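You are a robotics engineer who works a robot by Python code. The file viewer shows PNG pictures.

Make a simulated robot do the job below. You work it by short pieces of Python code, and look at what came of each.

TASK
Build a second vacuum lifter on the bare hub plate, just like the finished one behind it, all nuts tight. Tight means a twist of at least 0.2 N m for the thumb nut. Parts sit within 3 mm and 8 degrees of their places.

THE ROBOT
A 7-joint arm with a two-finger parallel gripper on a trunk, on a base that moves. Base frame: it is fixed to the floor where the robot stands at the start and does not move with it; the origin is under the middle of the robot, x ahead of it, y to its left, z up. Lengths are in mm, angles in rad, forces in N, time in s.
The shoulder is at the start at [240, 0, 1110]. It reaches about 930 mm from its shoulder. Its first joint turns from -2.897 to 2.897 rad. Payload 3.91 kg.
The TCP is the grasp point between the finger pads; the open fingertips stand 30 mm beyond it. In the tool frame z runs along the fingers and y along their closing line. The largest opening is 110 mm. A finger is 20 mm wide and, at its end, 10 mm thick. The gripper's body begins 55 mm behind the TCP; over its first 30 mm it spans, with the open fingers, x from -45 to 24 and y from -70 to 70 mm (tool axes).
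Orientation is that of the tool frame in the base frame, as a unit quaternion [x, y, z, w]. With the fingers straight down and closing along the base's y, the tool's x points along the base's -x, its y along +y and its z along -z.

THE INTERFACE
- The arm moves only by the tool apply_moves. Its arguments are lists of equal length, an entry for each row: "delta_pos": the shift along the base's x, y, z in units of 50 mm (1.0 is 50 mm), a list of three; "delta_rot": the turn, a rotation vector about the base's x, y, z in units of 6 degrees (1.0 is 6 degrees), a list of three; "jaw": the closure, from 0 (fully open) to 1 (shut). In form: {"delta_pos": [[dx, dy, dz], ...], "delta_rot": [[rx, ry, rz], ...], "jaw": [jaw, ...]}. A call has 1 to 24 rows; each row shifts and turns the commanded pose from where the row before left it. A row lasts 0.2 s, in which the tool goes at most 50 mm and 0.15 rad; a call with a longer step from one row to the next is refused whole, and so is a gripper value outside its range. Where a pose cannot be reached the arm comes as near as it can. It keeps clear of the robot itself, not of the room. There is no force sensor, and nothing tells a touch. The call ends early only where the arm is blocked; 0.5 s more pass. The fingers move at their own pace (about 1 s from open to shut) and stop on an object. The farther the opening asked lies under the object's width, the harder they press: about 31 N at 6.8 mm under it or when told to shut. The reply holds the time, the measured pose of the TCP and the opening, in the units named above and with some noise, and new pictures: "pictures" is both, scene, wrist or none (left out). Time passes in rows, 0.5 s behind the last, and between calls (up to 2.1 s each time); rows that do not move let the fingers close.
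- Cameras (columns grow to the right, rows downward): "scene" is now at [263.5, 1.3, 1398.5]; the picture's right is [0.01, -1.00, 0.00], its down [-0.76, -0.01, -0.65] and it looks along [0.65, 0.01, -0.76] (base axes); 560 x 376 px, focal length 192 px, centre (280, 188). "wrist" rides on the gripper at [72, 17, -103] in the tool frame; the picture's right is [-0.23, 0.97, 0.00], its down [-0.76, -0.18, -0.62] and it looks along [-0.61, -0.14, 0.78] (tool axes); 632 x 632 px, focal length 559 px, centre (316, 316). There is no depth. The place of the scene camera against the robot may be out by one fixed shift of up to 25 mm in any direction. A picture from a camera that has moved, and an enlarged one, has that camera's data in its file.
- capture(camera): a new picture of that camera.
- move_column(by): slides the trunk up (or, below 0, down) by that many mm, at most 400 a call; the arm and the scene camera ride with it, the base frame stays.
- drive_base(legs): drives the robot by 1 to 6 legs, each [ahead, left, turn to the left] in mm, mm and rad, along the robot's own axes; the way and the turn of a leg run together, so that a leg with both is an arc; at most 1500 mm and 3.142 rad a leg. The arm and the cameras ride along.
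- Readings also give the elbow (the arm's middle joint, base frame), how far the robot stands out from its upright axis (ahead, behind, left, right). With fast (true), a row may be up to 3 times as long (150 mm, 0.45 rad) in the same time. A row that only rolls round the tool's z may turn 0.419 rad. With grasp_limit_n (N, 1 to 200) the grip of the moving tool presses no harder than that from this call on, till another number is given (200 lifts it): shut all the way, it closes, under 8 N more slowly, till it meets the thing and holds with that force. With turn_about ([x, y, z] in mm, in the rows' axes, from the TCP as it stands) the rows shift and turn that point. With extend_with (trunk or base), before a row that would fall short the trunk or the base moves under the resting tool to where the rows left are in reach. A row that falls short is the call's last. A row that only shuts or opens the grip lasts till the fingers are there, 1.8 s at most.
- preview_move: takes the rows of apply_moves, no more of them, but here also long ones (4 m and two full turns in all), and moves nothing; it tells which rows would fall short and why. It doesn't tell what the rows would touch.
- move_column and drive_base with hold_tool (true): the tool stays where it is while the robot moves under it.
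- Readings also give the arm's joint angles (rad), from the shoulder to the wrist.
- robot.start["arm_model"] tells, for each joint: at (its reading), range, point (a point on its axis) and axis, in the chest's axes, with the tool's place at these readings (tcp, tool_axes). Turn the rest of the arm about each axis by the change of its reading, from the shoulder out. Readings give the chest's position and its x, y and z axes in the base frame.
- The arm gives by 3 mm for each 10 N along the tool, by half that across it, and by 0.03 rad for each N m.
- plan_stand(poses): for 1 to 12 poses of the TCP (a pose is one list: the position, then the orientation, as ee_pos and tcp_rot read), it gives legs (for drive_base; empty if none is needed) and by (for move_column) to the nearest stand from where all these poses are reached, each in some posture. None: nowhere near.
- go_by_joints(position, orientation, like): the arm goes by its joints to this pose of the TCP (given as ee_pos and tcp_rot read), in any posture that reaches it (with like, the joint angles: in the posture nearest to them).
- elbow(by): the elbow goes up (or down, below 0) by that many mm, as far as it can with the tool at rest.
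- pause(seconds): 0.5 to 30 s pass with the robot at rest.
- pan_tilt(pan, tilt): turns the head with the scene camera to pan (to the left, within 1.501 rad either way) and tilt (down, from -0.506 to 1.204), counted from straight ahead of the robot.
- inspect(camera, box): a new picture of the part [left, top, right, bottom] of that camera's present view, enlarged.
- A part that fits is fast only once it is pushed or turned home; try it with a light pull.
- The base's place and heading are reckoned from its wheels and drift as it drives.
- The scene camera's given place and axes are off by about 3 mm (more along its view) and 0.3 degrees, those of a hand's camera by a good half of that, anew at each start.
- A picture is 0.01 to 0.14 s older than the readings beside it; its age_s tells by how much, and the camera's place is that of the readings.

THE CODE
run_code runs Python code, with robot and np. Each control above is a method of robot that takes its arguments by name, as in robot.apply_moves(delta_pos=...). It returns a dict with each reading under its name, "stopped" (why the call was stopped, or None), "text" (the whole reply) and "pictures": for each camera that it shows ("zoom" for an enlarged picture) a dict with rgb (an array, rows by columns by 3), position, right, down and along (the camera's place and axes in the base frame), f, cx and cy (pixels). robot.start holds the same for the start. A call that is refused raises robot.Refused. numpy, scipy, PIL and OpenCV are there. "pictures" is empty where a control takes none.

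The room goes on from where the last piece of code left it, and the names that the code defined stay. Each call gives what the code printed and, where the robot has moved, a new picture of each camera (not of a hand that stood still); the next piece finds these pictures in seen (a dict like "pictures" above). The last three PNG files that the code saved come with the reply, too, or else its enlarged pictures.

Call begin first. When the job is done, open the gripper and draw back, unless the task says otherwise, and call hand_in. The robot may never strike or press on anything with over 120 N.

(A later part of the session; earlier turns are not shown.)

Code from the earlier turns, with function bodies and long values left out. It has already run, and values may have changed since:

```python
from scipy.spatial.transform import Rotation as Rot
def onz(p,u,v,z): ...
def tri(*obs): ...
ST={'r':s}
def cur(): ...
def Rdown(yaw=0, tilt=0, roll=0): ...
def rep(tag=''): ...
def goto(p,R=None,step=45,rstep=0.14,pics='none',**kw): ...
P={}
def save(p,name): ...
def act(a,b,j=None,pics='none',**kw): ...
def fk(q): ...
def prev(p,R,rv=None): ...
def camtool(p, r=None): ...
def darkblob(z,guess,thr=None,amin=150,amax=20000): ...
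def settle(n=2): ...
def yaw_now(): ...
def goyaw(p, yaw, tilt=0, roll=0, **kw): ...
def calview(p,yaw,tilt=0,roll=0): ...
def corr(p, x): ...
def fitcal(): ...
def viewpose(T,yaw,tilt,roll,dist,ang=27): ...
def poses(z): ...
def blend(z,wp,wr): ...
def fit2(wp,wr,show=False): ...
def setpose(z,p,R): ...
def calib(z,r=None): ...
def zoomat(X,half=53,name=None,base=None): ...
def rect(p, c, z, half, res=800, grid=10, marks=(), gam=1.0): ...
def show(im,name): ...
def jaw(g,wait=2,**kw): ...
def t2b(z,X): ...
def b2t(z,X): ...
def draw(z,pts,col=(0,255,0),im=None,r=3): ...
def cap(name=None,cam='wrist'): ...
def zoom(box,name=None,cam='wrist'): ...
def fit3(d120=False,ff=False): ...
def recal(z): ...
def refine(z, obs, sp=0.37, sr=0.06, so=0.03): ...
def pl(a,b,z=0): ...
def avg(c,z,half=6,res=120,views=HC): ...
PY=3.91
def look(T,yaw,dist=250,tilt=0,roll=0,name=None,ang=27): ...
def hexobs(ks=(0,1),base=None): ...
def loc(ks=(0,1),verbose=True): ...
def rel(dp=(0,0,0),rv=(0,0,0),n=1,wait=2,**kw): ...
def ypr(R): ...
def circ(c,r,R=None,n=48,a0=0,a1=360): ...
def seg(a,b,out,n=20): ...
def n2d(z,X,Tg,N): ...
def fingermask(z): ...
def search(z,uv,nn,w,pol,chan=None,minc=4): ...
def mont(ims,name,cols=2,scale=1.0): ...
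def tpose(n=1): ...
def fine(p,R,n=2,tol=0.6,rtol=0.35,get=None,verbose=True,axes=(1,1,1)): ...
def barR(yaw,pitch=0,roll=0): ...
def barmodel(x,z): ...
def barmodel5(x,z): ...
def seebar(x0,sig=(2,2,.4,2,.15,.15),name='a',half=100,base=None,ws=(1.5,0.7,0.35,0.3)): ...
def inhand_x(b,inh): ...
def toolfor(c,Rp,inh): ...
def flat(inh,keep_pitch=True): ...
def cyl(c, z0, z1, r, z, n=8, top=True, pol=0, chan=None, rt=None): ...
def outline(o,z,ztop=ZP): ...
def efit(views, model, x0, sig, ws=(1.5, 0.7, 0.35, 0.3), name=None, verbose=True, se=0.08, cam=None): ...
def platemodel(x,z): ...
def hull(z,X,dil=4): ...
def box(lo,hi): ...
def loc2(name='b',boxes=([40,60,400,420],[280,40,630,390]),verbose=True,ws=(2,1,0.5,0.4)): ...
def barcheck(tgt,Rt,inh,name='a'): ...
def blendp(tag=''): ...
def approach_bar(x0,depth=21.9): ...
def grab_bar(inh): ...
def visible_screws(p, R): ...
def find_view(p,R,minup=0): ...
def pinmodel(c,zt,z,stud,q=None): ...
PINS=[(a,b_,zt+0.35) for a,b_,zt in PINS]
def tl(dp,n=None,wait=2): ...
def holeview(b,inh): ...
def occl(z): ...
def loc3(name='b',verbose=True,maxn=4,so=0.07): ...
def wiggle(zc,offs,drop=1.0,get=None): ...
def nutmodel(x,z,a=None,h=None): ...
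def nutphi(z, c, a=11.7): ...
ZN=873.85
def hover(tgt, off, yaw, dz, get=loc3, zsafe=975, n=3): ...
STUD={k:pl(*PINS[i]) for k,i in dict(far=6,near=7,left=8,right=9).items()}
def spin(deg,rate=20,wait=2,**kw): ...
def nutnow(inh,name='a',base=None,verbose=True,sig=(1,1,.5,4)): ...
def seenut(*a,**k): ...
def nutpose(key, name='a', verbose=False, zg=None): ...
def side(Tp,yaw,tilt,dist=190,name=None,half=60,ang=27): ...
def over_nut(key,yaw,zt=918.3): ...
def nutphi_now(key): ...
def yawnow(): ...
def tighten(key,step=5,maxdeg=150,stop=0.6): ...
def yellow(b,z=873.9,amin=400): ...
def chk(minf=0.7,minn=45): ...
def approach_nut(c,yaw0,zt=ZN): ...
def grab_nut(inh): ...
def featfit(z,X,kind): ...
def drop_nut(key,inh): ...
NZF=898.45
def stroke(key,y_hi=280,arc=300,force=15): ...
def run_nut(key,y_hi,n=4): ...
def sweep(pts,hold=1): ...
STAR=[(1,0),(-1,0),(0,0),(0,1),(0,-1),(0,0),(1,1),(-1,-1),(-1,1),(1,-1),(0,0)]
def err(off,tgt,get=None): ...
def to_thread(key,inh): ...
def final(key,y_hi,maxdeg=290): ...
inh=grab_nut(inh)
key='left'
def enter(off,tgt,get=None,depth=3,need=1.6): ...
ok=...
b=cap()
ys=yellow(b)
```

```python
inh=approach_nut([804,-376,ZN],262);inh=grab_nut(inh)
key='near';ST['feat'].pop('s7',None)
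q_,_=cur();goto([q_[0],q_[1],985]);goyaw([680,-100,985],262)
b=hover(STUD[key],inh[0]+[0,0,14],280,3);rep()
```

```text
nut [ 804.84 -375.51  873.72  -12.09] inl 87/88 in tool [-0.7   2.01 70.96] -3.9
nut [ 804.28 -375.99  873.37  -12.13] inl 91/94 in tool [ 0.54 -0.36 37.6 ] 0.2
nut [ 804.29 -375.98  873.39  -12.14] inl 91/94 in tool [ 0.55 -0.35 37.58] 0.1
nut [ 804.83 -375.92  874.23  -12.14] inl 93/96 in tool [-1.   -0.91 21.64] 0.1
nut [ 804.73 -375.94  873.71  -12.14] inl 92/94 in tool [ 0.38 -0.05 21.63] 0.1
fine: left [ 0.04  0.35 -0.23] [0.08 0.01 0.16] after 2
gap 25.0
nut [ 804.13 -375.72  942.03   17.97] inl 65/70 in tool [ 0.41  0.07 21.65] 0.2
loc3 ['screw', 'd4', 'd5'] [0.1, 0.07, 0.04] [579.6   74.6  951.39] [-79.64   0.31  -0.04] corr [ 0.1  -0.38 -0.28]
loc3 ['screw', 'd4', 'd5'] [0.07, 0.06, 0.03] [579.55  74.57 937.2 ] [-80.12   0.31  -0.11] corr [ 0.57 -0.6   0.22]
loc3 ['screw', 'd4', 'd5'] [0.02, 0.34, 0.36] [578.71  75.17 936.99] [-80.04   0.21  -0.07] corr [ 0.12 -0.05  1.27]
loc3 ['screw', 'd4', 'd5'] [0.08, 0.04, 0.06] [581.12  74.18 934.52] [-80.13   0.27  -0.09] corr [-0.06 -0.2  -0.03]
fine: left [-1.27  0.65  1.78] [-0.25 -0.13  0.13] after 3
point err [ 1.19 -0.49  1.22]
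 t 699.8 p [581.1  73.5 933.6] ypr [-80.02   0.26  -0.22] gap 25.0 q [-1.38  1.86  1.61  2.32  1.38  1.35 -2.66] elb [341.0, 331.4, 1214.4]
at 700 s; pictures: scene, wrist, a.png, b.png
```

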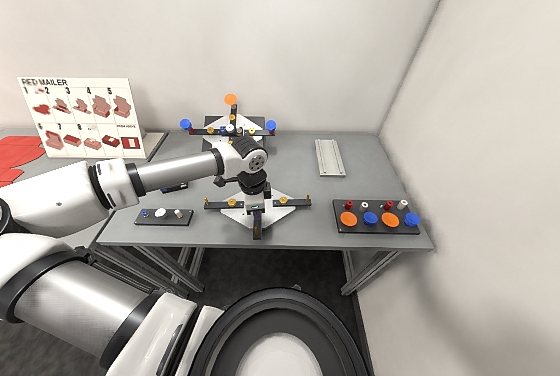

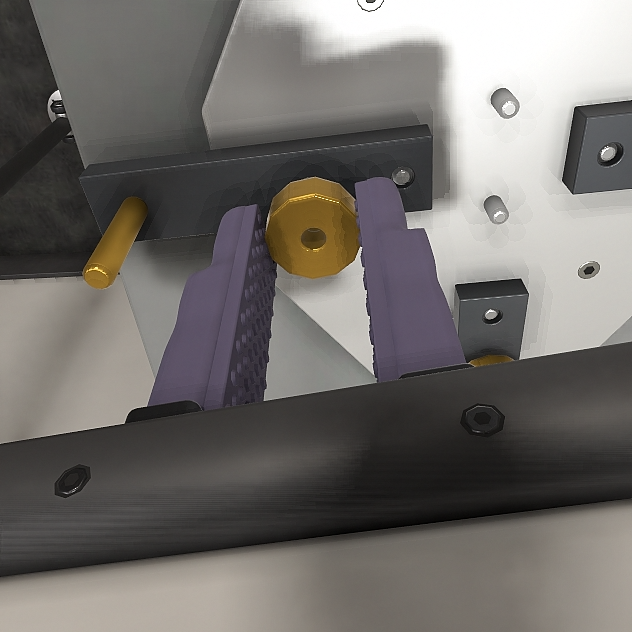

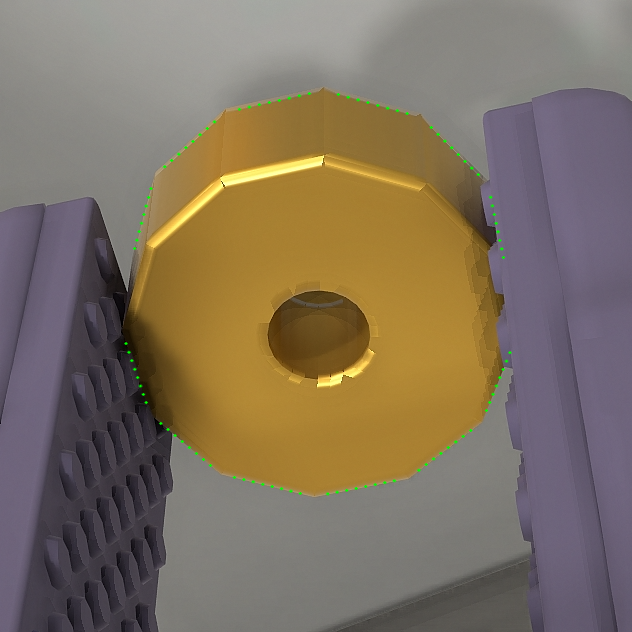

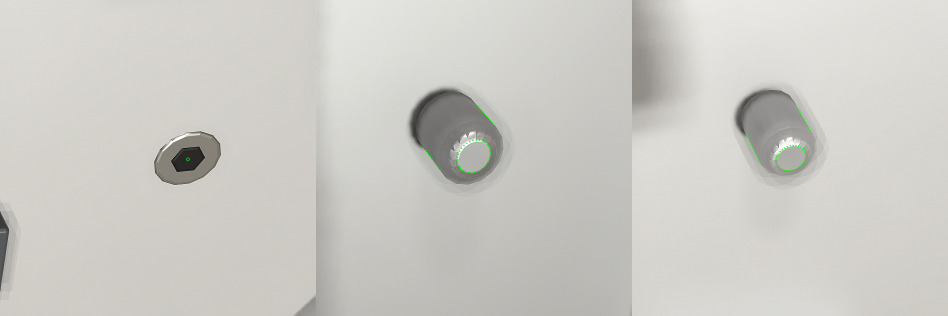

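```python
off=inh[0]+[0,0,14]
def centre(off,tgt,get=None,n=4,tol=0.55):
    for i in range(n):
        e=err(off,tgt,get)
        if abs(e[:2]).max()<tol: break
        tl(np.r_[np.where(abs(e[:2])>tol,-np.round(e[:2]),0),0],1)
    return e
tl((-1,0,1),1);centre(off,STUD[key])
ok=enter(off,STUD[key]);print(ok)
if ok: ok=to_thread(key,inh);print(ok)
if ok: run_nut(key,280)
```

```text
err [ 0.12 -0.36  2.33] tool [580.06  74.29 935.62] [-80.11   0.29  -0.1 ] n 3
err [ 0.12 -0.37  2.33] tool [580.06  74.29 935.62] [-80.11   0.29  -0.1 ] n 3
err [ 0.27 -0.26 -2.37] tool [580.21  74.38 930.92] [-80.13   0.32  -0.1 ] n 3
True
[580.09  74.53 924.12] 924.2511411542455
[580.08  74.51 924.09] 924.2511411542455
True
after first turn [579.28  74.92 923.42] 25.0
nut top 901.55 (scale 901.45, sight 901.64) left 3.10 phi 9.9 tool err [-0.26  0.54 -0.71] n 3 gap 24.4 23.5
nut top 900.75 (scale 900.57, sight 900.94) left 2.30 phi 17.2 tool err [-0.08  0.32  0.28] n 3 gap 24.8 24.8
nut top 899.93 (scale 899.79, sight 900.07) left 1.48 phi -13.4 tool err [0.05 0.36 0.44] n 3 gap 25.3 25.3
nut top 898.98 (scale 898.80, sight 899.17) left 0.53 phi -12.3 tool err [-0.34  0.39  0.47] n 3 gap 23.4 23.3
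at 753 s; pictures: scene, wrist, a.png
```

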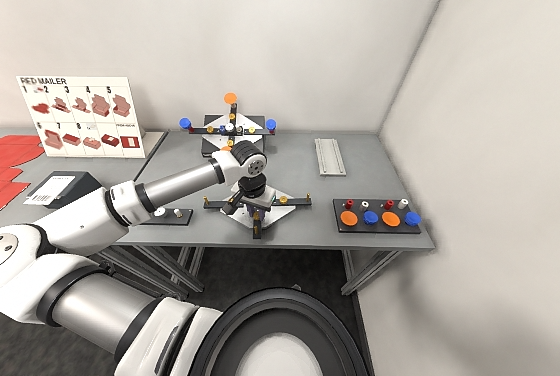

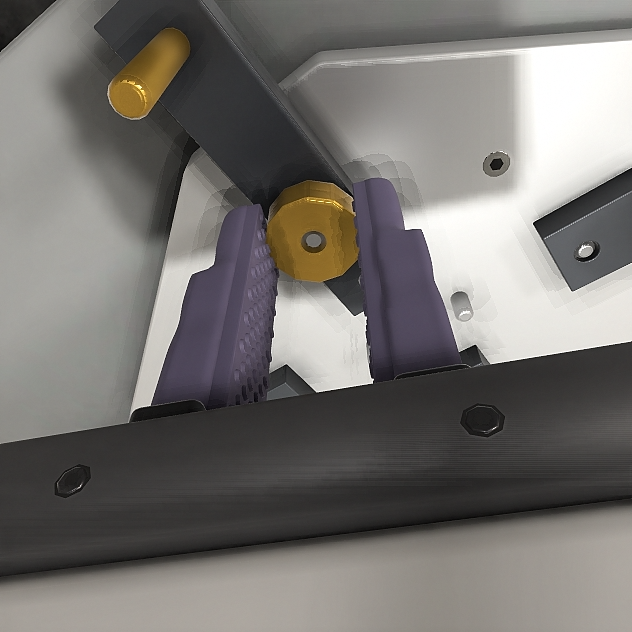

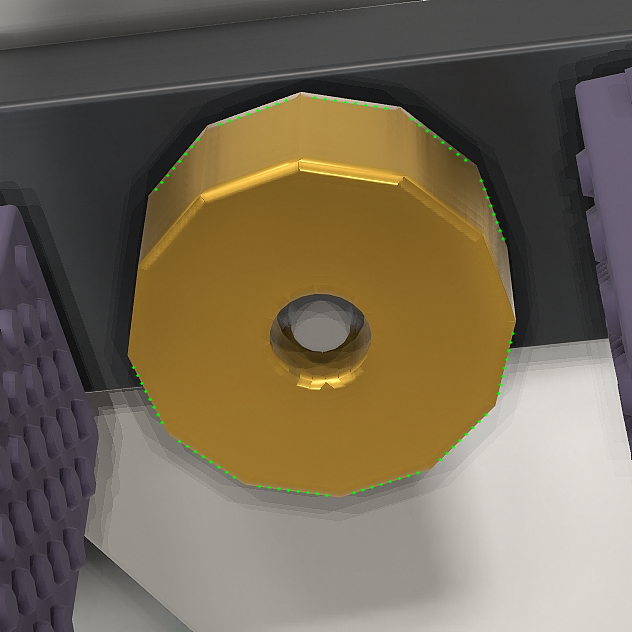

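```python
final(key,280)
ST['feat']['s7']=(pl(*PINS[7]),'stip')
tl((0,0,60))
a=P['w4']
print(onz(a,394,330,888),onz(a,445,307,888),onz(a,500,282,888))
cb=onz(a,445,307,888)
goyaw([660,250,1000],110);jaw(110,0)
b=look(cb,100,230,name='m0');za=zoomat(cb-[0,0,10],140,base=b)
b=look(cb,30,230,name='m1');zb=zoomat(cb-[0,0,10],140,base=b)
mont([za,zb],'a')
```

```text
fine: left [ 0.3   0.01 -0.16] [-0.04 -0.03 -0.18] after 1
nut [580.12  74.9  897.96  18.85]
gap 24.6 phi 18.566173283388714
stall on flats
(-5 0.18 4.9 24.6) (-10 0.10 5.1 24.6) (-15 0.28 4.8 24.6) (-20 0.32 5.0 24.6) (-25 0.30 4.2 24.7) (-30 0.19 0.8 24.8) (-35 -0.10 0.3 24.7) (-40 0.10 0.0 24.6) (-45 -0.13 -0.0 24.2) (-50 -0.43 -0.1 23.4) (-55 0.15 0.6 23.2) (-60 0.28 4.4 23.2) (-65 0.40 4.7 23.2) (-70 0.10 5.1 23.2) (-75 0.17 4.9 23.2) (-80 0.40 4.4 23.2) (-85 0.29 5.1 23.3) (-90 0.21 4.9 23.3) (-95 0.35 4.7 23.3) (-100 0.35 4.8 23.3) (-105 0.33 4.6 23.3) (-110 0.37 4.9 23.3) (-115 0.47 4.7 23.4) (-120 0.60 4.4 23.4) (-125 0.17 1.6 23.9)
turned 89.1; release 0.34 deg -> 0.20 Nm; nut [579.49  74.52 898.14 -70.55]
[723.19 366.08 888.  ] [712.47 396.11 888.  ] [701.58 426.23 888.  ]
 t 787.2 p [708.2 361.7 987.9] ypr [100.62  -0.07  -0.09] gap 109.7 q [-1.36  1.69  1.5   1.39  1.46  1.66  1.35] elb [349.2, 342.4, 1154.6]
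 t 790.0 p [679.6 389.8 988.3] ypr [29.55 -0.16 -0.28] gap 109.7 q [-1.44  1.67  1.47  1.41  1.48  1.68  2.64] elb [323.1, 348.5, 1149.4]
at 790 s; pictures: scene, wrist, a.png
```

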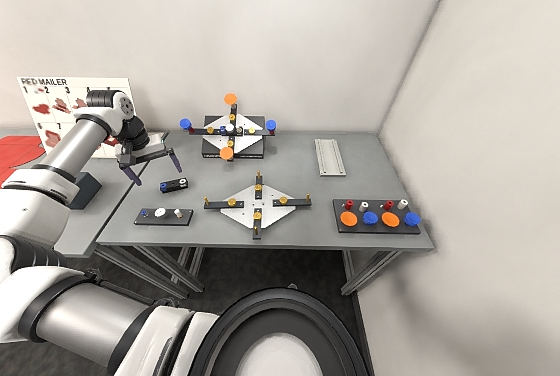

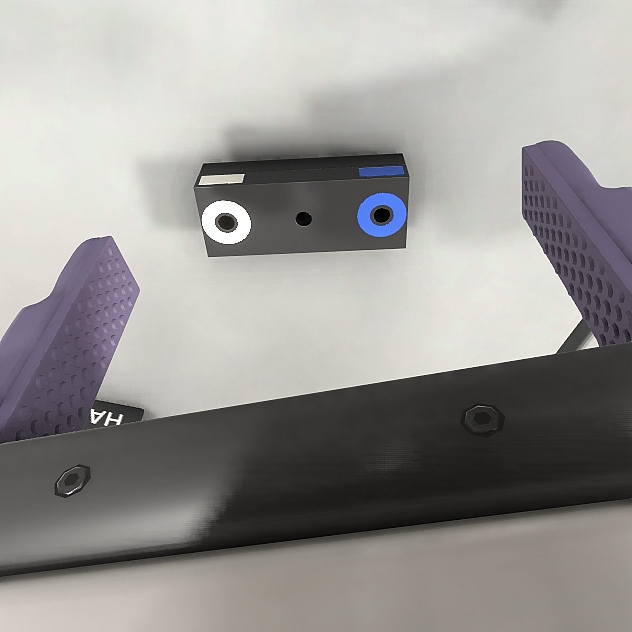

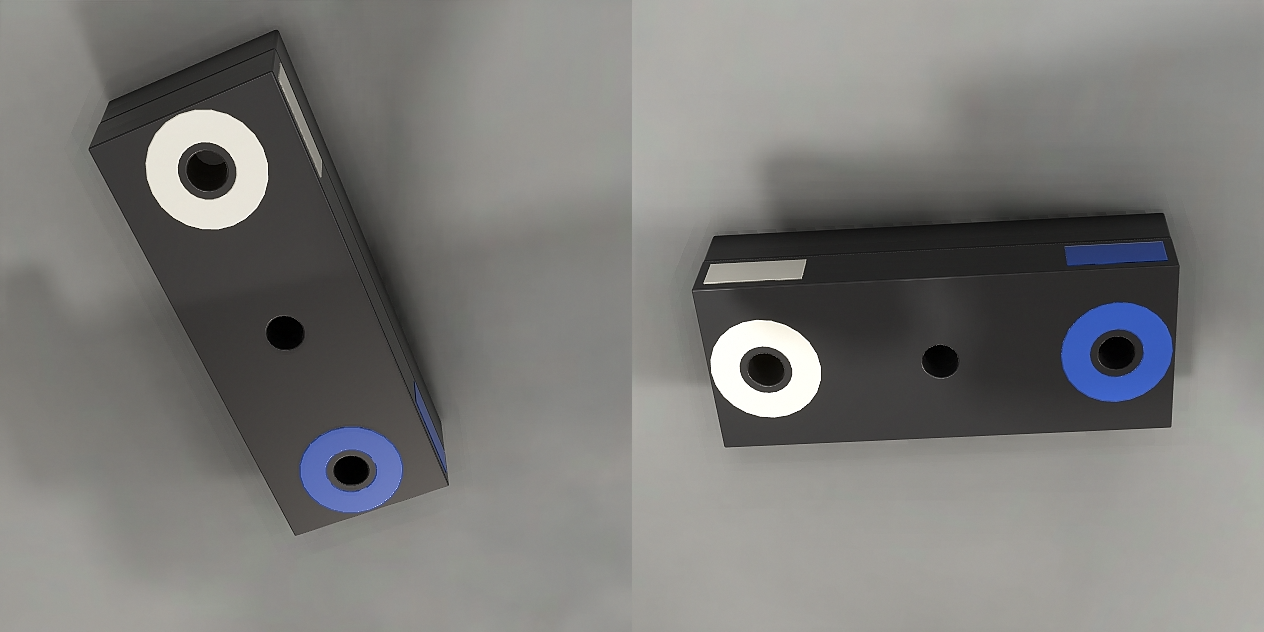

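```python
print(tri((za,207,170),(zb,766-632,369)),tri((za,351,470),(zb,1117-632,352)),tri((za,285.5,333),(zb,940-632,361)))
def blkmodel(x,z,dims=None,bottom=True):
    c=np.array(x[:3]);R=barR(x[3],x[4],x[5]);L,W,H,d,rr,rh=x[6:12] if dims is None else dims;f=lambda *a:c+R.apply(a)
    m=[(circ(f(d,0,0.1),rr,R,40,50,310),0,None),(circ(f(-d,0,0.1),rr,R,40,-130,130),0,None),(circ(c,rh,R,24),1,None)]
    v=R.inv().apply(z.get('pos0',z['position'])-z['c0'])
    for sg in (-1,1):
        zz=-H if sg*v[1]>16 else 0
        m.append((seg(f(-L+2,sg*W,zz),f(L-2,sg*W,zz),R.apply([0,sg,0]),40),1,None) if (bottom or zz==0) else None)
        zz=-H if sg*v[0]>44 else 0
        m.append((seg(f(sg*L,-W+2,zz),f(sg*L,W-2,zz),R.apply([sg,0,0]),16),1,None) if (bottom or zz==0) else None)
    return m
X1,_=tri((za,207,170),(zb,766-632,369));X2,_=tri((za,351,470),(zb,1117-632,352));c0=(X1+X2)/2
for z in (za,zb): z['c0']=c0
yb=np.degrees(np.arctan2(*(X2-X1)[1::-1]))
xb=efit([za,zb],blkmodel,np.r_[c0,yb,0,0,43,16,24,32,10,3.2],[2,2,1,2,.05,.05,2,2,4,1,1,1],ws=(2.5,1.2,.6,.35,.3),name='a')
```

```text
(array([729.33, 364.86, 884.08]), [2.22, 2.0]) (array([707.2 , 427.3 , 884.16]), [1.22, 1.31]) (array([718.14, 395.96, 884.57]), [1.65, 1.63])
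fit [717.96 395.55 885.11 109.49   0.03  -0.03  44.37  17.27  21.47  32.97  10.23   3.47] n 352 inl 253 med 0.034
at 790 s; pictures: a.png
```

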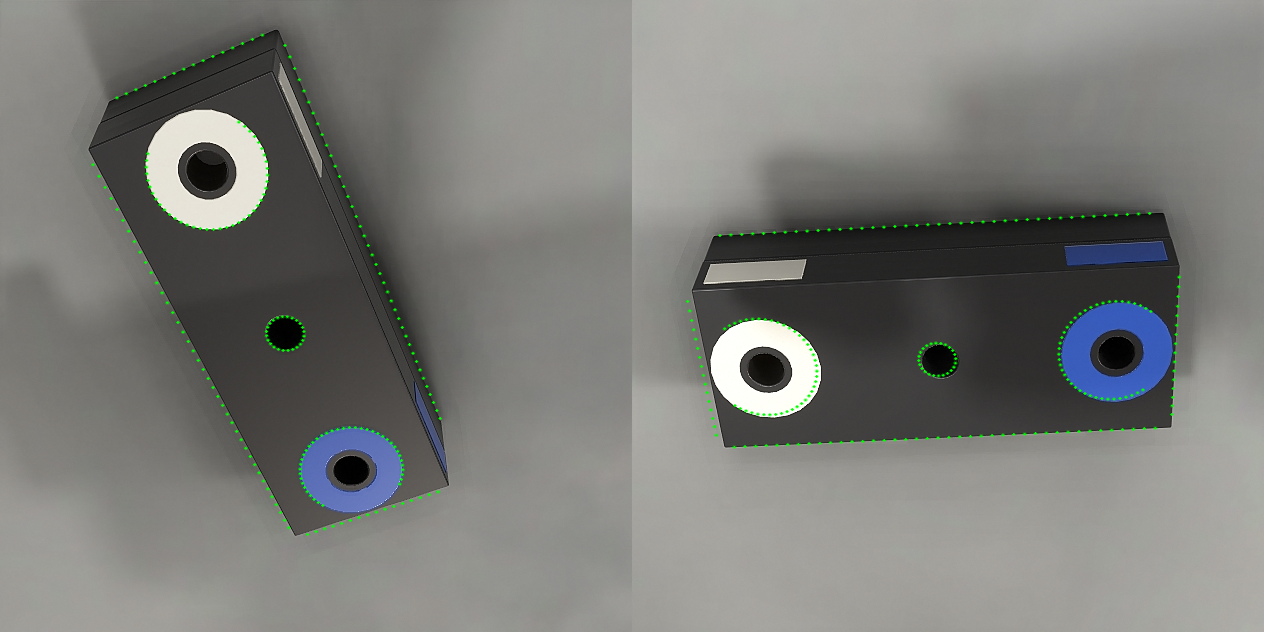

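```python
ims=[]
for z in (za,zb):
    xb=efit([z],blkmodel,np.r_[c0[:2],884,109.5,0,0,44,16.5,24,33,10.2,3.4],[2,2,.01,2,.05,.05,2,2,4,1,1,1],ws=(2.5,1.2,.6,.35,.3));ims+=ST['ims']
mont(ims,'c')
goyaw([660,250,1000],110);ST['nz']=NZF
b=over_nut('near',160);ST['phi']=ST['nx'][3];print(ST['nx'])
tighten('near',step=4,maxdeg=150,stop=0.8)
```

```text
fit [718.02 396.11 884.   109.46  -0.02  -0.01  44.03  16.98  23.85  33.16  10.31   3.48] n 211 inl 199 med 0.031
fit [718.77 396.37 884.   109.5    0.02  -0.01  44.06  16.97  23.48  33.15  10.42   3.4 ] n 216 inl 216 med 0.011
rej d4 0.7894736842105263 19
rej s7 0.625 16
fine: left [-0.29 -0.07  0.18] [-0.14  0.16  0.23] after 2
[579.73  75.32 898.59  19.61]
gap 23.4 phi 19.423791072785438
stall on flats
(-4 0.68 2.7 23.5) (-8 0.64 1.5 23.8) (-12 0.33 0.9 24.3)
turned 5.1; release 0.10 deg -> 0.06 Nm; nut [580.14  74.61 898.25  14.35]
at 804 s; pictures: scene, wrist, c.png, a.png
```

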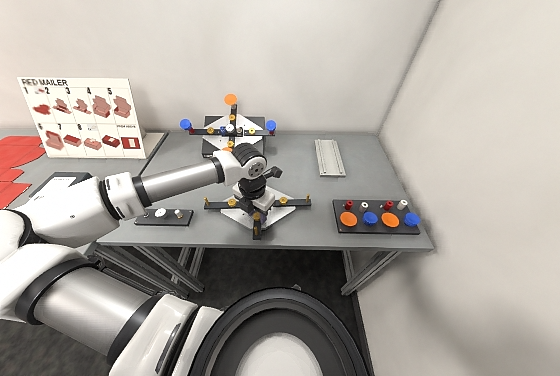

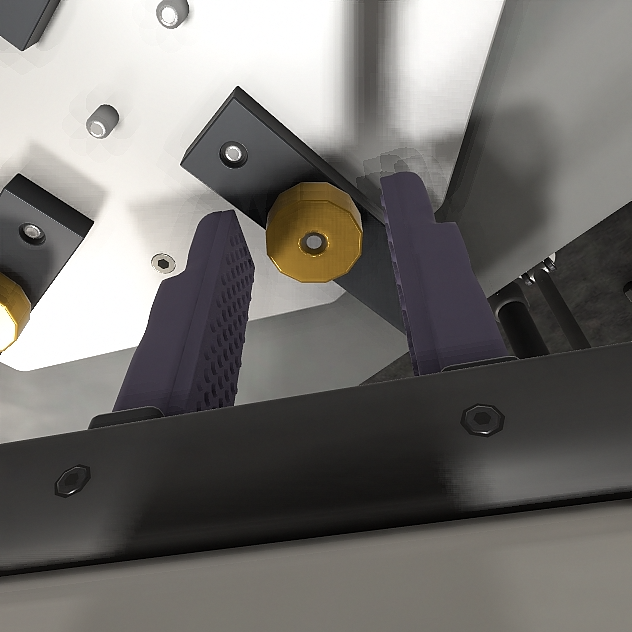

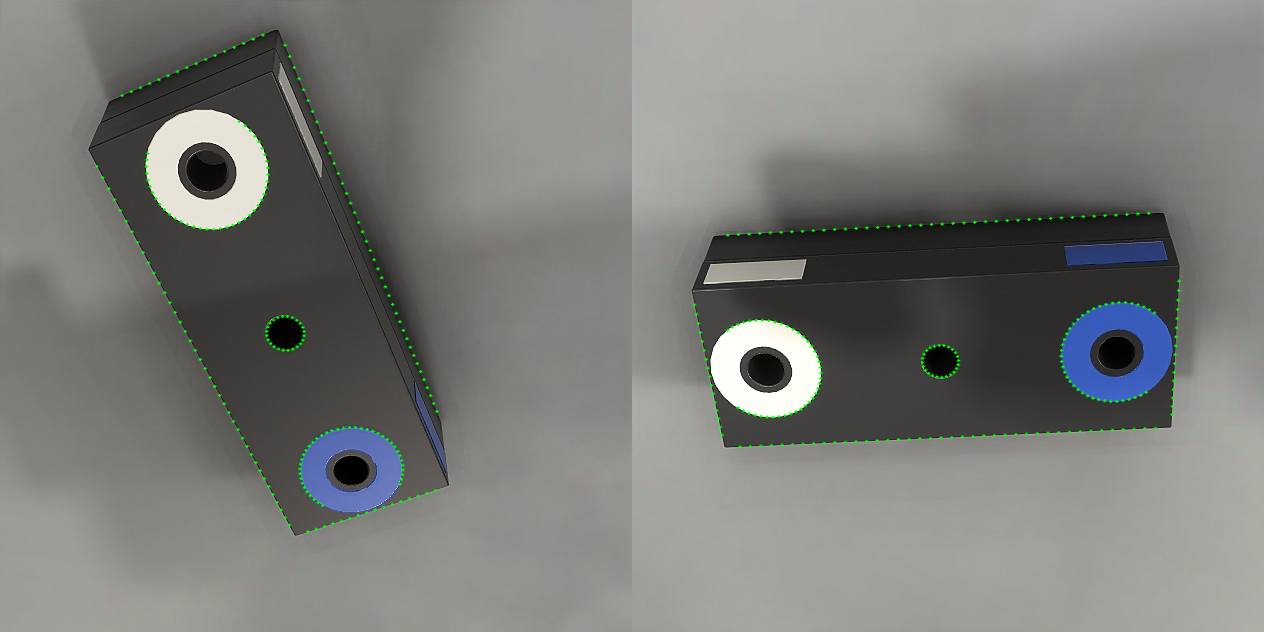

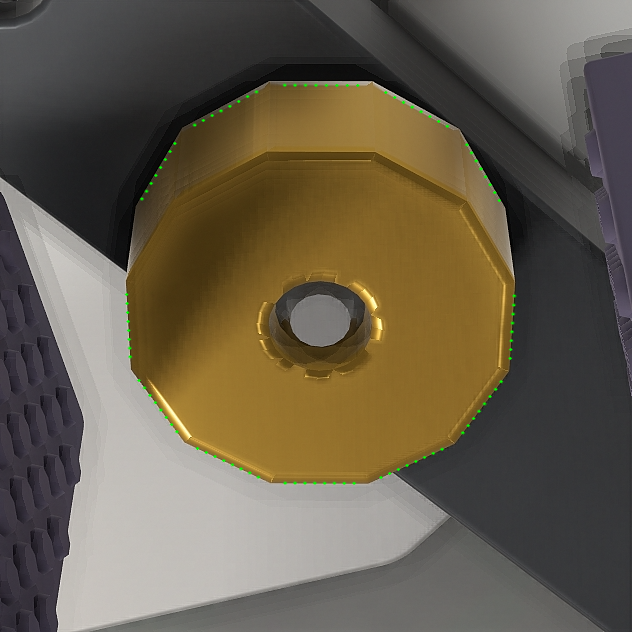

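```python
def twist_test(key,d=1.5):
    g=jaw(0,4,grasp_limit_n=200);b,x0=nutphi_now(key)
    spin(-d,wait=2);b,x=nutphi_now(key);y1=ypr(b['tR'])[0];g1=b['gap']
    jaw(38,3);b,x2=nutphi_now(key);y2=ypr(b['tR'])[0]
    print(key,'gap',g,g1,'nut moved %.2f'%(x2[3]-x0[3]),'spring-back %.2f deg -> %.2f Nm'%(y1-y2,np.radians(y1-y2)/0.03))
spin(7);twist_test('near',2);spin(1);twist_test('near',2)
```

```text
near gap 23.4 23.5 nut moved -0.97 spring-back 0.80 deg -> 0.47 Nm
near gap 23.3 23.4 nut moved -1.12 spring-back 0.90 deg -> 0.52 Nm
at 813 s; pictures: scene, wrist, a.png
```

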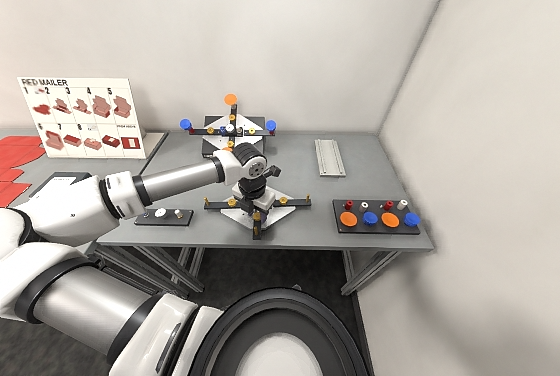

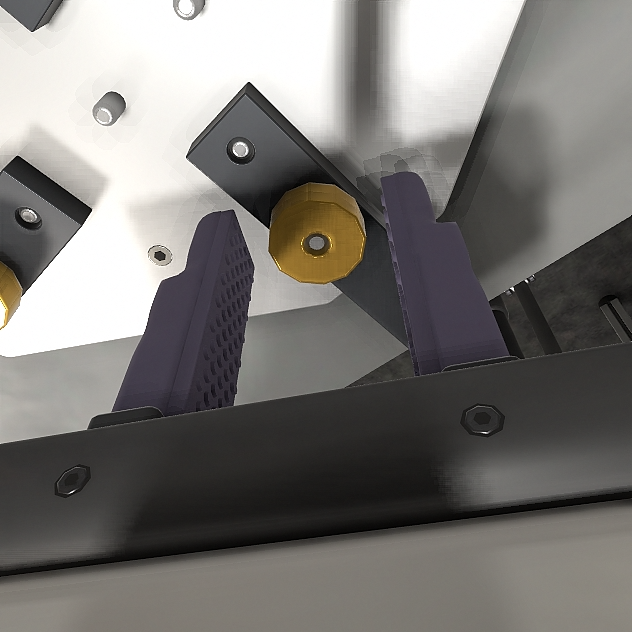

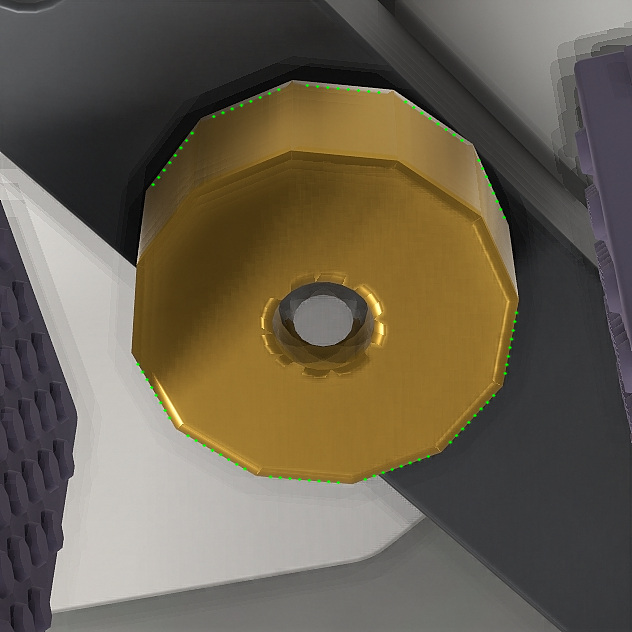

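```python
BD=[44.04,16.98,23.8,33.15,10.36,3.44]
FX=Rot.from_euler('x',180,degrees=True)
def seeblk(x0,sig=(2,2,.4,2,.1,.1),base=None,name='a',ws=(2,1,.5,.3),bottom=True,verbose=True):
    b=base or cap();x0=np.array(x0,float);R=barR(*x0[3:6]);zs=[]
    for t in (-22,22):
        c=x0[:3]+R.apply([t,0,0]);dep=(c-b['position'])@b['along']
        z=zoomat(c,min(200,int(559*30/dep)),base=b);setpose(z,b['tp'],b['tR']);z['c0']=x0[:3]
        h=ST['held'];ST['held']=[];fingermask(z);z['fm']=z['fm']|occl(z);ST['held']=h;zs.append(z)
    x=efit(zs,lambda x,z:blkmodel(x,z,BD,bottom),x0,sig,name=name,ws=ws,verbose=False)
    ih=(b2t(b,x[:3]),b['tR'].inv()*barR(*x[3:6]))
    if verbose: print('block',x,'inl %d/%d'%(ST['inl'],ST['npts']),'in tool',ih[0],(FX*ih[1]).as_euler('ZYX',degrees=True))
    return x,ih
tl((0,0,65));x0=np.array([718.4,396.2,884,109.5,0,0])
goyaw([660,250,990],109.5);goyaw([718.4,396.2,975],109.5);jaw(48,0);goto([718.4,396.2,945]);settle(3)
x1,ih=seeblk(x0);chk(0.6)
goto([x1[0],x1[1],920],Rdown(x1[3]),step=20);settle();x2,ih=seeblk(x1);chk(0.6)
def get():
    b=cap();xx,ih=seeblk(np.r_[x2[:2],884,x2[3],0,0],base=b);chk(0.6);ST['ih']=ih
    return setpose(b,np.r_[x2[:2],884]-b['tR'].apply(ih[0]),b['tR'])
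fine([x2[0],x2[1],884+19],Rdown(x2[3]),n=3,get=get);inh=ST['ih'];rep()
```

```text
block [718.33 396.11 883.57 109.41  -0.17  -0.5 ] inl 199/251 in tool [ 0.01 -0.91 60.83] [179.9   -0.33  -0.43]
block [718.55 396.63 883.55 109.46  -0.14  -0.24] inl 191/248 in tool [-0.87  1.23 36.16] [179.91  -0.31  -0.15]
block [718.58 396.67 883.47 109.44  -0.15  -0.1 ] inl 186/249 in tool [-0.9   1.19 36.24] [179.9   -0.32  -0.02]
block [718.42 395.73 883.91 109.46  -0.25  -0.22] inl 183/253 in tool [-0.72  0.74 19.14] [179.92  -0.4   -0.14]
block [718.88 396.6  883.73 109.44  -0.42  -0.4 ] inl 181/254 in tool [-0.5  -0.35 19.46] [179.88  -0.53  -0.32]
fine: left [ 0.2   0.57 -0.46] [ 0.08  0.11 -0.1 ] after 2
 t 822.0 p [718.5 395.7 903.2] ypr [109.63   0.09  -0.07] gap 48.8 q [-1.33  1.6   1.61  1.27  1.52  1.54  1.28] elb [360.8, 341.5, 1119.6]
at 822 s; pictures: scene, wrist, a.png
```

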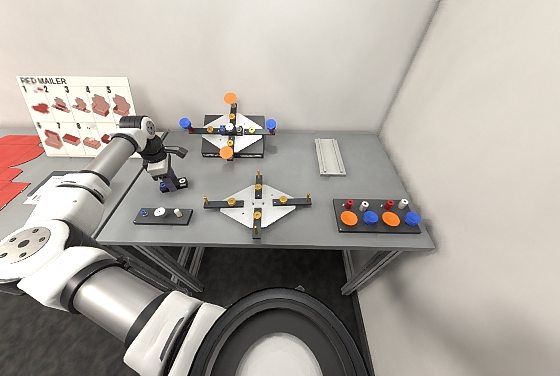

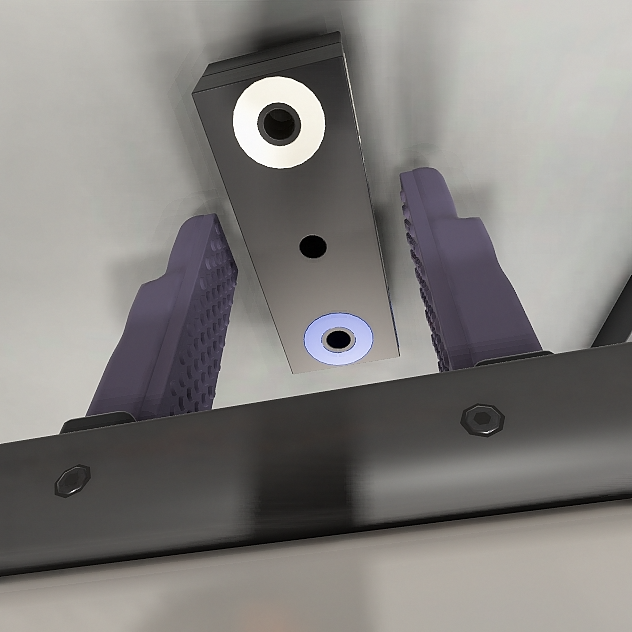

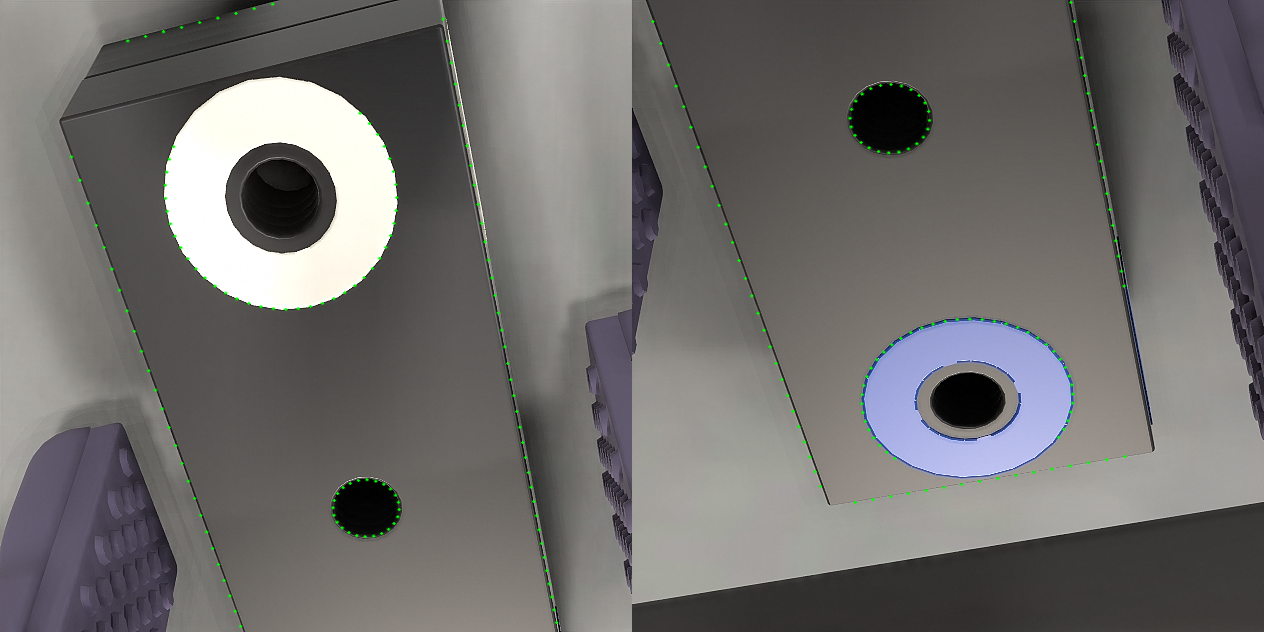

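```python
def blkmodel(x,z,dims=None,bottom=True):
    c=np.array(x[:3]);R=barR(x[3],x[4],x[5]);f=lambda *a:c+R.apply(a);L,W,H,d=44,17,24,33
    rr,zr,rh=dims if dims is not None else x[6:9];m=[]
    for t in ST.get('ports',(-1,0,1)): m.append((circ(f(t*d,0,-0.05),rh,R,32),1,None))
    m+=[(circ(f(d,0,zr),rr,R,32,50,310),0,None),(circ(f(-d,0,zr),rr,R,32,-130,130),0,None)]
    v=R.inv().apply(z['position']-z['c0'])
    for sg in (-1,1):
        m.append((seg(f(-L+2,sg*W,-.1),f(L-2,sg*W,-.1),R.apply([0,sg,0]),30),0,None) if sg*v[1]<13 else None)
        m.append((seg(f(sg*L,-W+2,-.1),f(sg*L,W-2,-.1),R.apply([sg,0,0]),12),0,None) if sg*v[0]<40 else None)
    return m
b=cap();x0=inhand_x(b,inh);x0[4:]=0;zs=[]
for t in (-22,22):
    c=x0[:3]+barR(x0[3]).apply([t,0,0]);z=zoomat(c,130,base=b);z['c0']=x0[:3];zs.append(z)
xx=efit(zs,blkmodel,np.r_[x0,10.3,0.4,3.5],[1,1,1,1,.05,.05,.5,.5,.3],ws=(.7,.4,.3),name='c');print(b2t(b,xx[:3]))
BD=list(xx[6:9])
print('gap',jaw(0,3));tl((0,0,8),2);tl((0,0,70))
b=cap();x_,inh=seeblk(inhand_x(b,inh),sig=(1,1,.5,1,.5,.3),base=b)
```

```text
fit [718.85 396.02 884.67 109.42  -0.09   0.03  10.2    0.25   3.56] n 243 inl 209 med 0.033
[ 0.04 -0.13 18.52]
gap 33.4
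block [717.65 395.57 961.13 109.43  -0.25   0.15] inl 184/223 in tool [ 0.26  0.17 19.02] [179.9   -0.43   0.2 ]
at 826 s; pictures: scene, wrist, c.png, a.png
```

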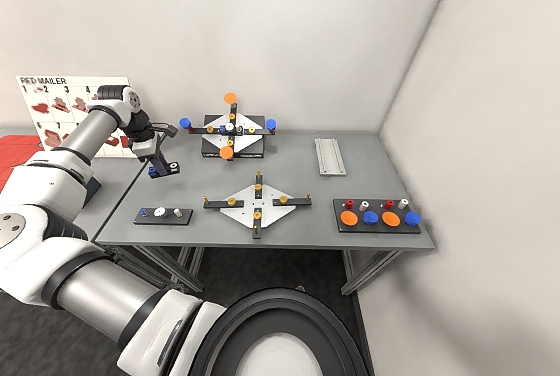

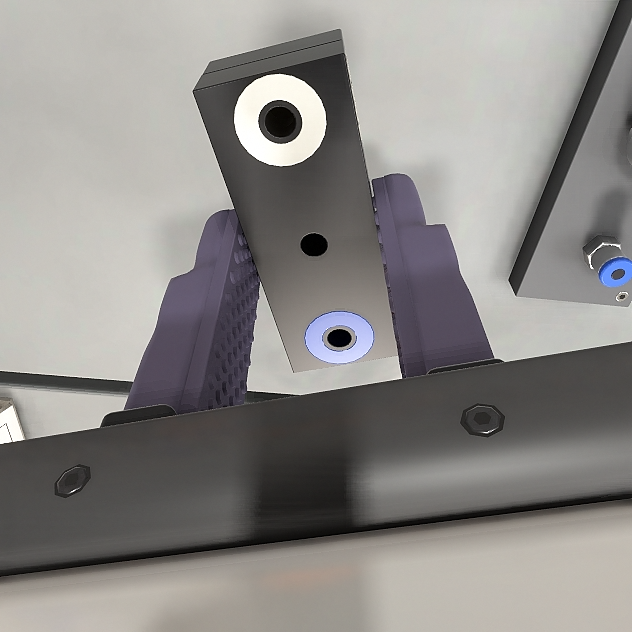

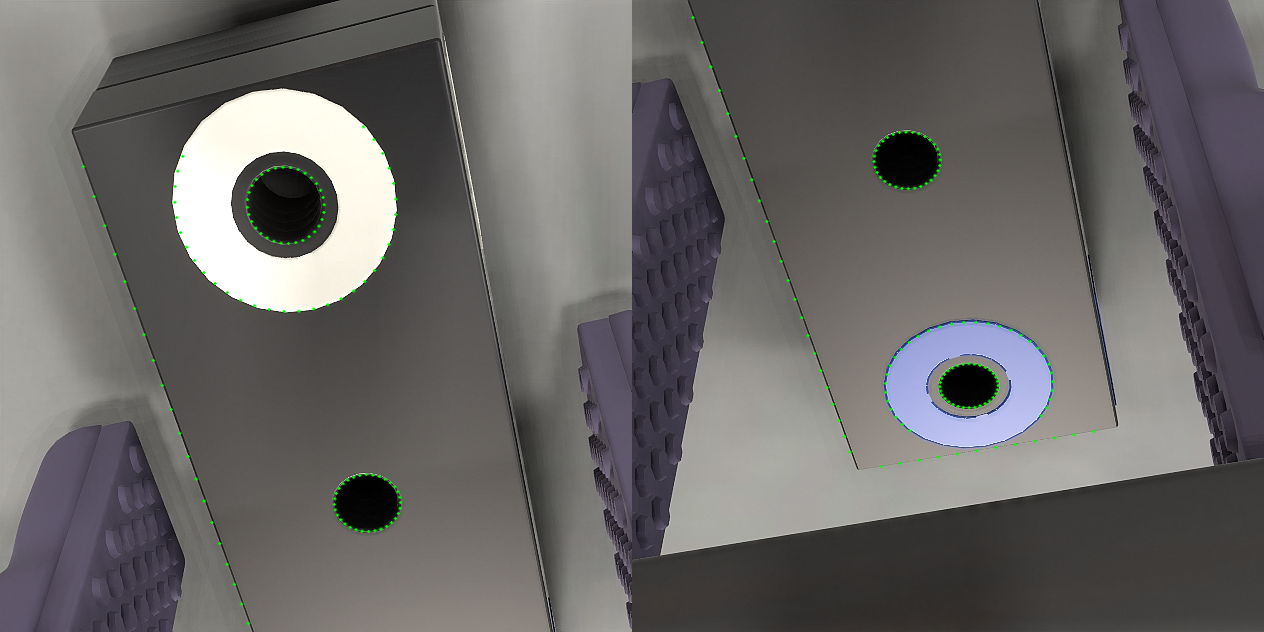

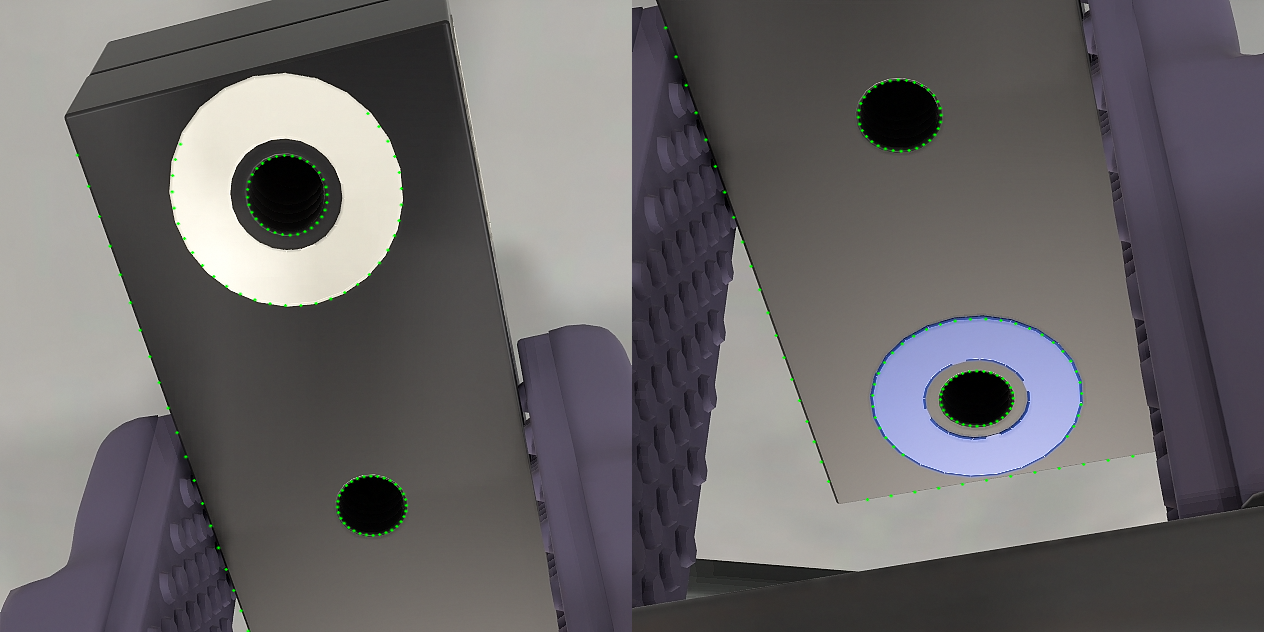

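```python
inh=(np.array([0.15,0.12,18.8]),FX*Rot.from_euler('ZYX',[179.9,-0.15,0],degrees=True))
ST['held']=[inh[0]+inh[1].apply(box([-44,-17,-24],[44,17,0]))]
for k in ('d4','d5'): ST['feat'].pop(k,None)
off=inh[0]+inh[1].apply([0,0,-24]);tgt=pl(0,0,884.65)
yw=ypr(barR(PY+90)*inh[1].inv())[0];print(yw)
b=hover(tgt,off,yw,3,zsafe=990);rep()
```

```text
94.01000034269488
rej s6 0.7777777777777778 18
loc3 ['screw', 's7'] [0.1, 0.06] [639.09  79.72 944.94] [93.89 -0.39  0.37] corr [0.82 0.91 0.52]
rej s6 0.7647058823529411 17
loc3 ['screw', 's7'] [0.09, 0.06] [638.08  79.57 931.2 ] [93.87  0.09 -0.16] corr [-0.14  1.21  0.33]
rej s6 0.7368421052631579 19
loc3 ['screw', 's7'] [0.1, 0.07] [638.16  79.59 930.62] [93.88  0.15 -0.09] corr [-0.01  1.22  0.48]
fine: left [-0.34 -0.3  -0.17] [0.14 0.1  0.13] after 2
point err [0.41 0.2  3.17]
 t 831.6 p [638.6  79.3 930.1] ypr [93.81  0.16  0.01] gap 33.4 q [-1.27  1.69  1.57  2.14  1.47  1.51  0.64] elb [377.8, 331.5, 1152.1]
at 832 s; pictures: scene, wrist, b.png
```

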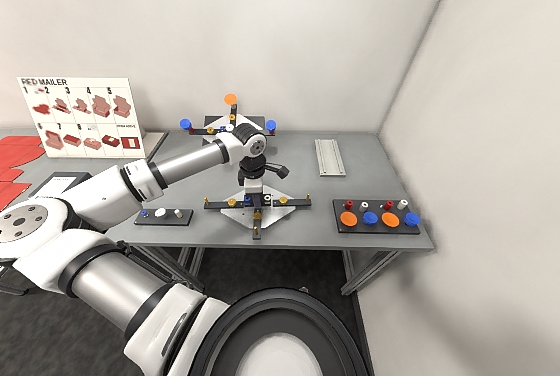

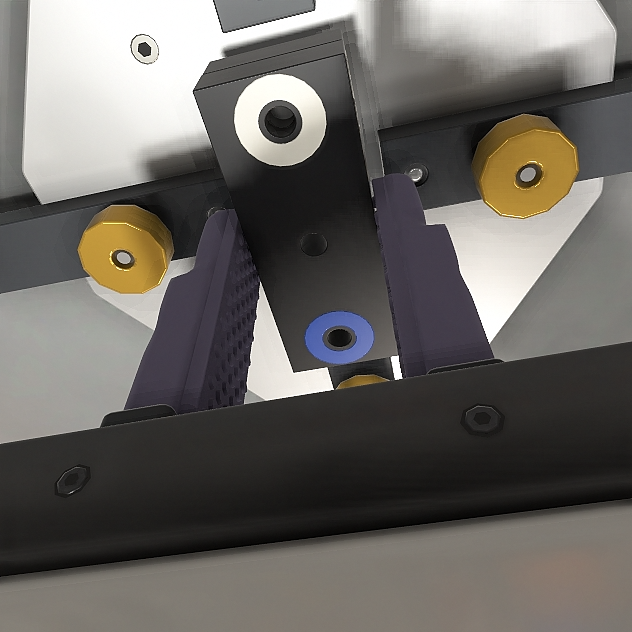

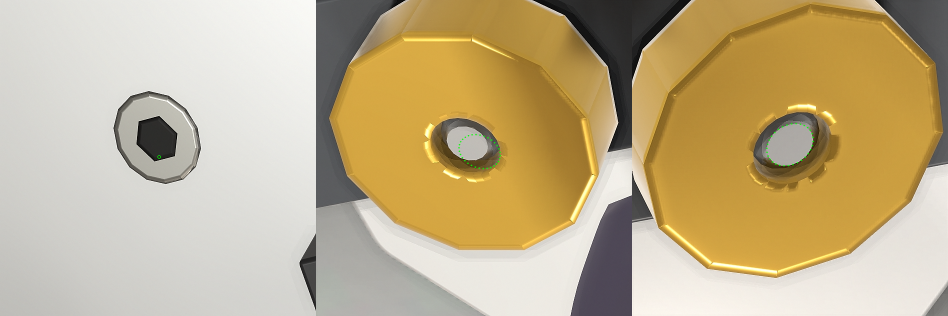

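```python
ok=enter(off,tgt);print(ok)
b=cap();x_,ih=seeblk(inhand_x(b,inh),sig=(1,1,.5,1,1,.3),base=b)
```

```text
rej s6 0.7894736842105263 19
err [0.41 0.2  3.17] tool [638.16  79.59 930.62] [93.88  0.15 -0.09] n 2
rej s6 0.7777777777777778 18
err [ 0.53  0.13 -3.31] tool [638.28  79.52 924.14] [93.9   0.16 -0.08] n 2
True
block [637.92  77.47 905.2   93.63   0.18   0.13] inl 178/219 in tool [ 0.62  0.27 18.38] [179.84   0.01   0.17]
at 833 s; pictures: scene, wrist, a.png
```

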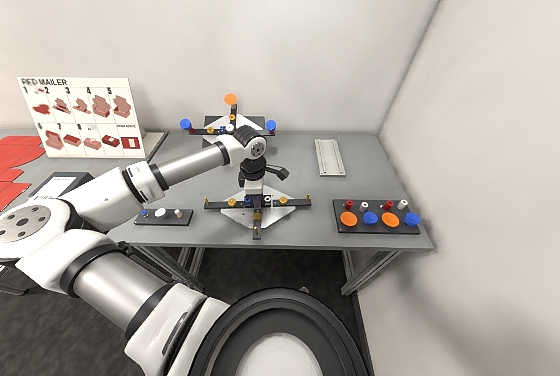

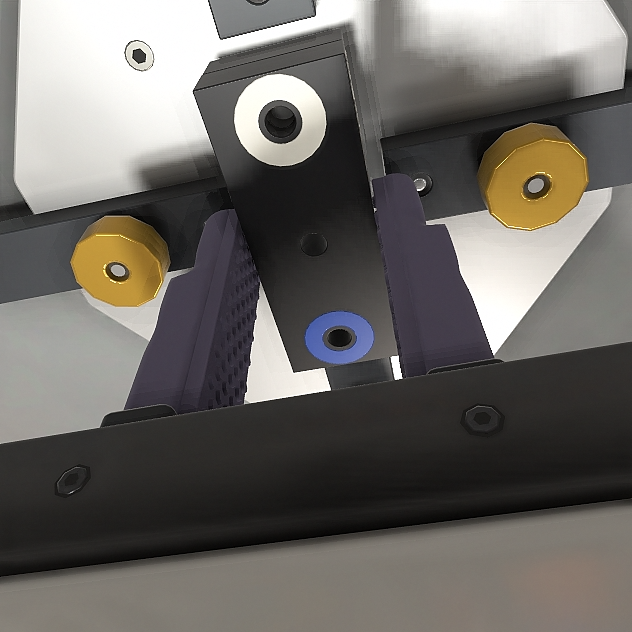

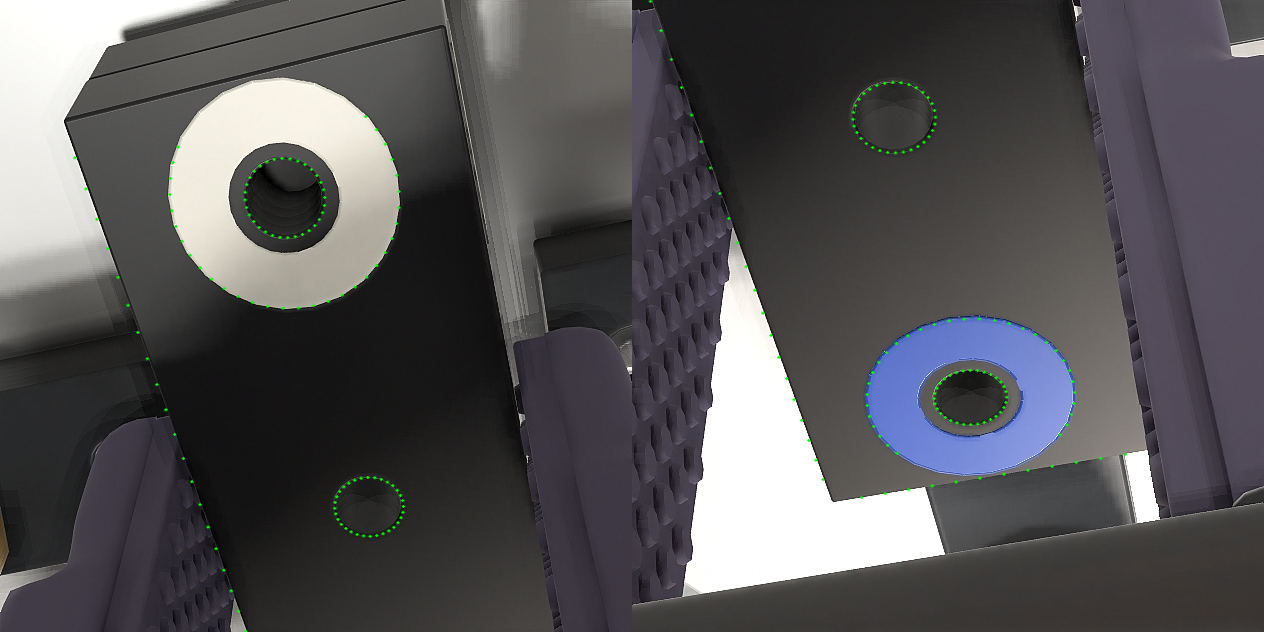

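```python
for dz in (-4,-2,-2,-2,-3):
    tl((0,0,dz),2);e=err(off,tgt)
b=cap();x_,ih=seeblk(inhand_x(b,inh),sig=(1,1,.5,1,1,.3),base=b)
```

```text
rej s6 0.8421052631578947 19
rej s7 0.8421052631578947 19
err [ 0.82  0.53 -7.39] tool [638.58  79.88 920.06] [93.81  0.09 -0.07] n 1
rej s6 0.8333333333333334 18
err [ 0.5   0.45 -8.88] tool [638.23  79.8  918.57] [93.89  0.09 -0.13] n 2
rej s6 0.8235294117647058 17
err [ 0.52  0.51 -9.6 ] tool [638.16  79.86 917.85] [93.87  0.1  -0.24] n 2
rej s6 0.8235294117647058 17
err [ 0.52  0.51 -9.63] tool [638.17  79.85 917.82] [93.88  0.09 -0.22] n 2
err [ 0.46  0.55 -9.75] tool [638.11  79.92 917.7 ] [93.92  0.12 -0.22] n 3
block [637.94  78.28 898.88  93.65   0.09   0.  ] inl 176/217 in tool [ 0.61  0.27 18.39] [179.86  -0.01   0.19]
at 837 s; pictures: scene, wrist, a.png
```

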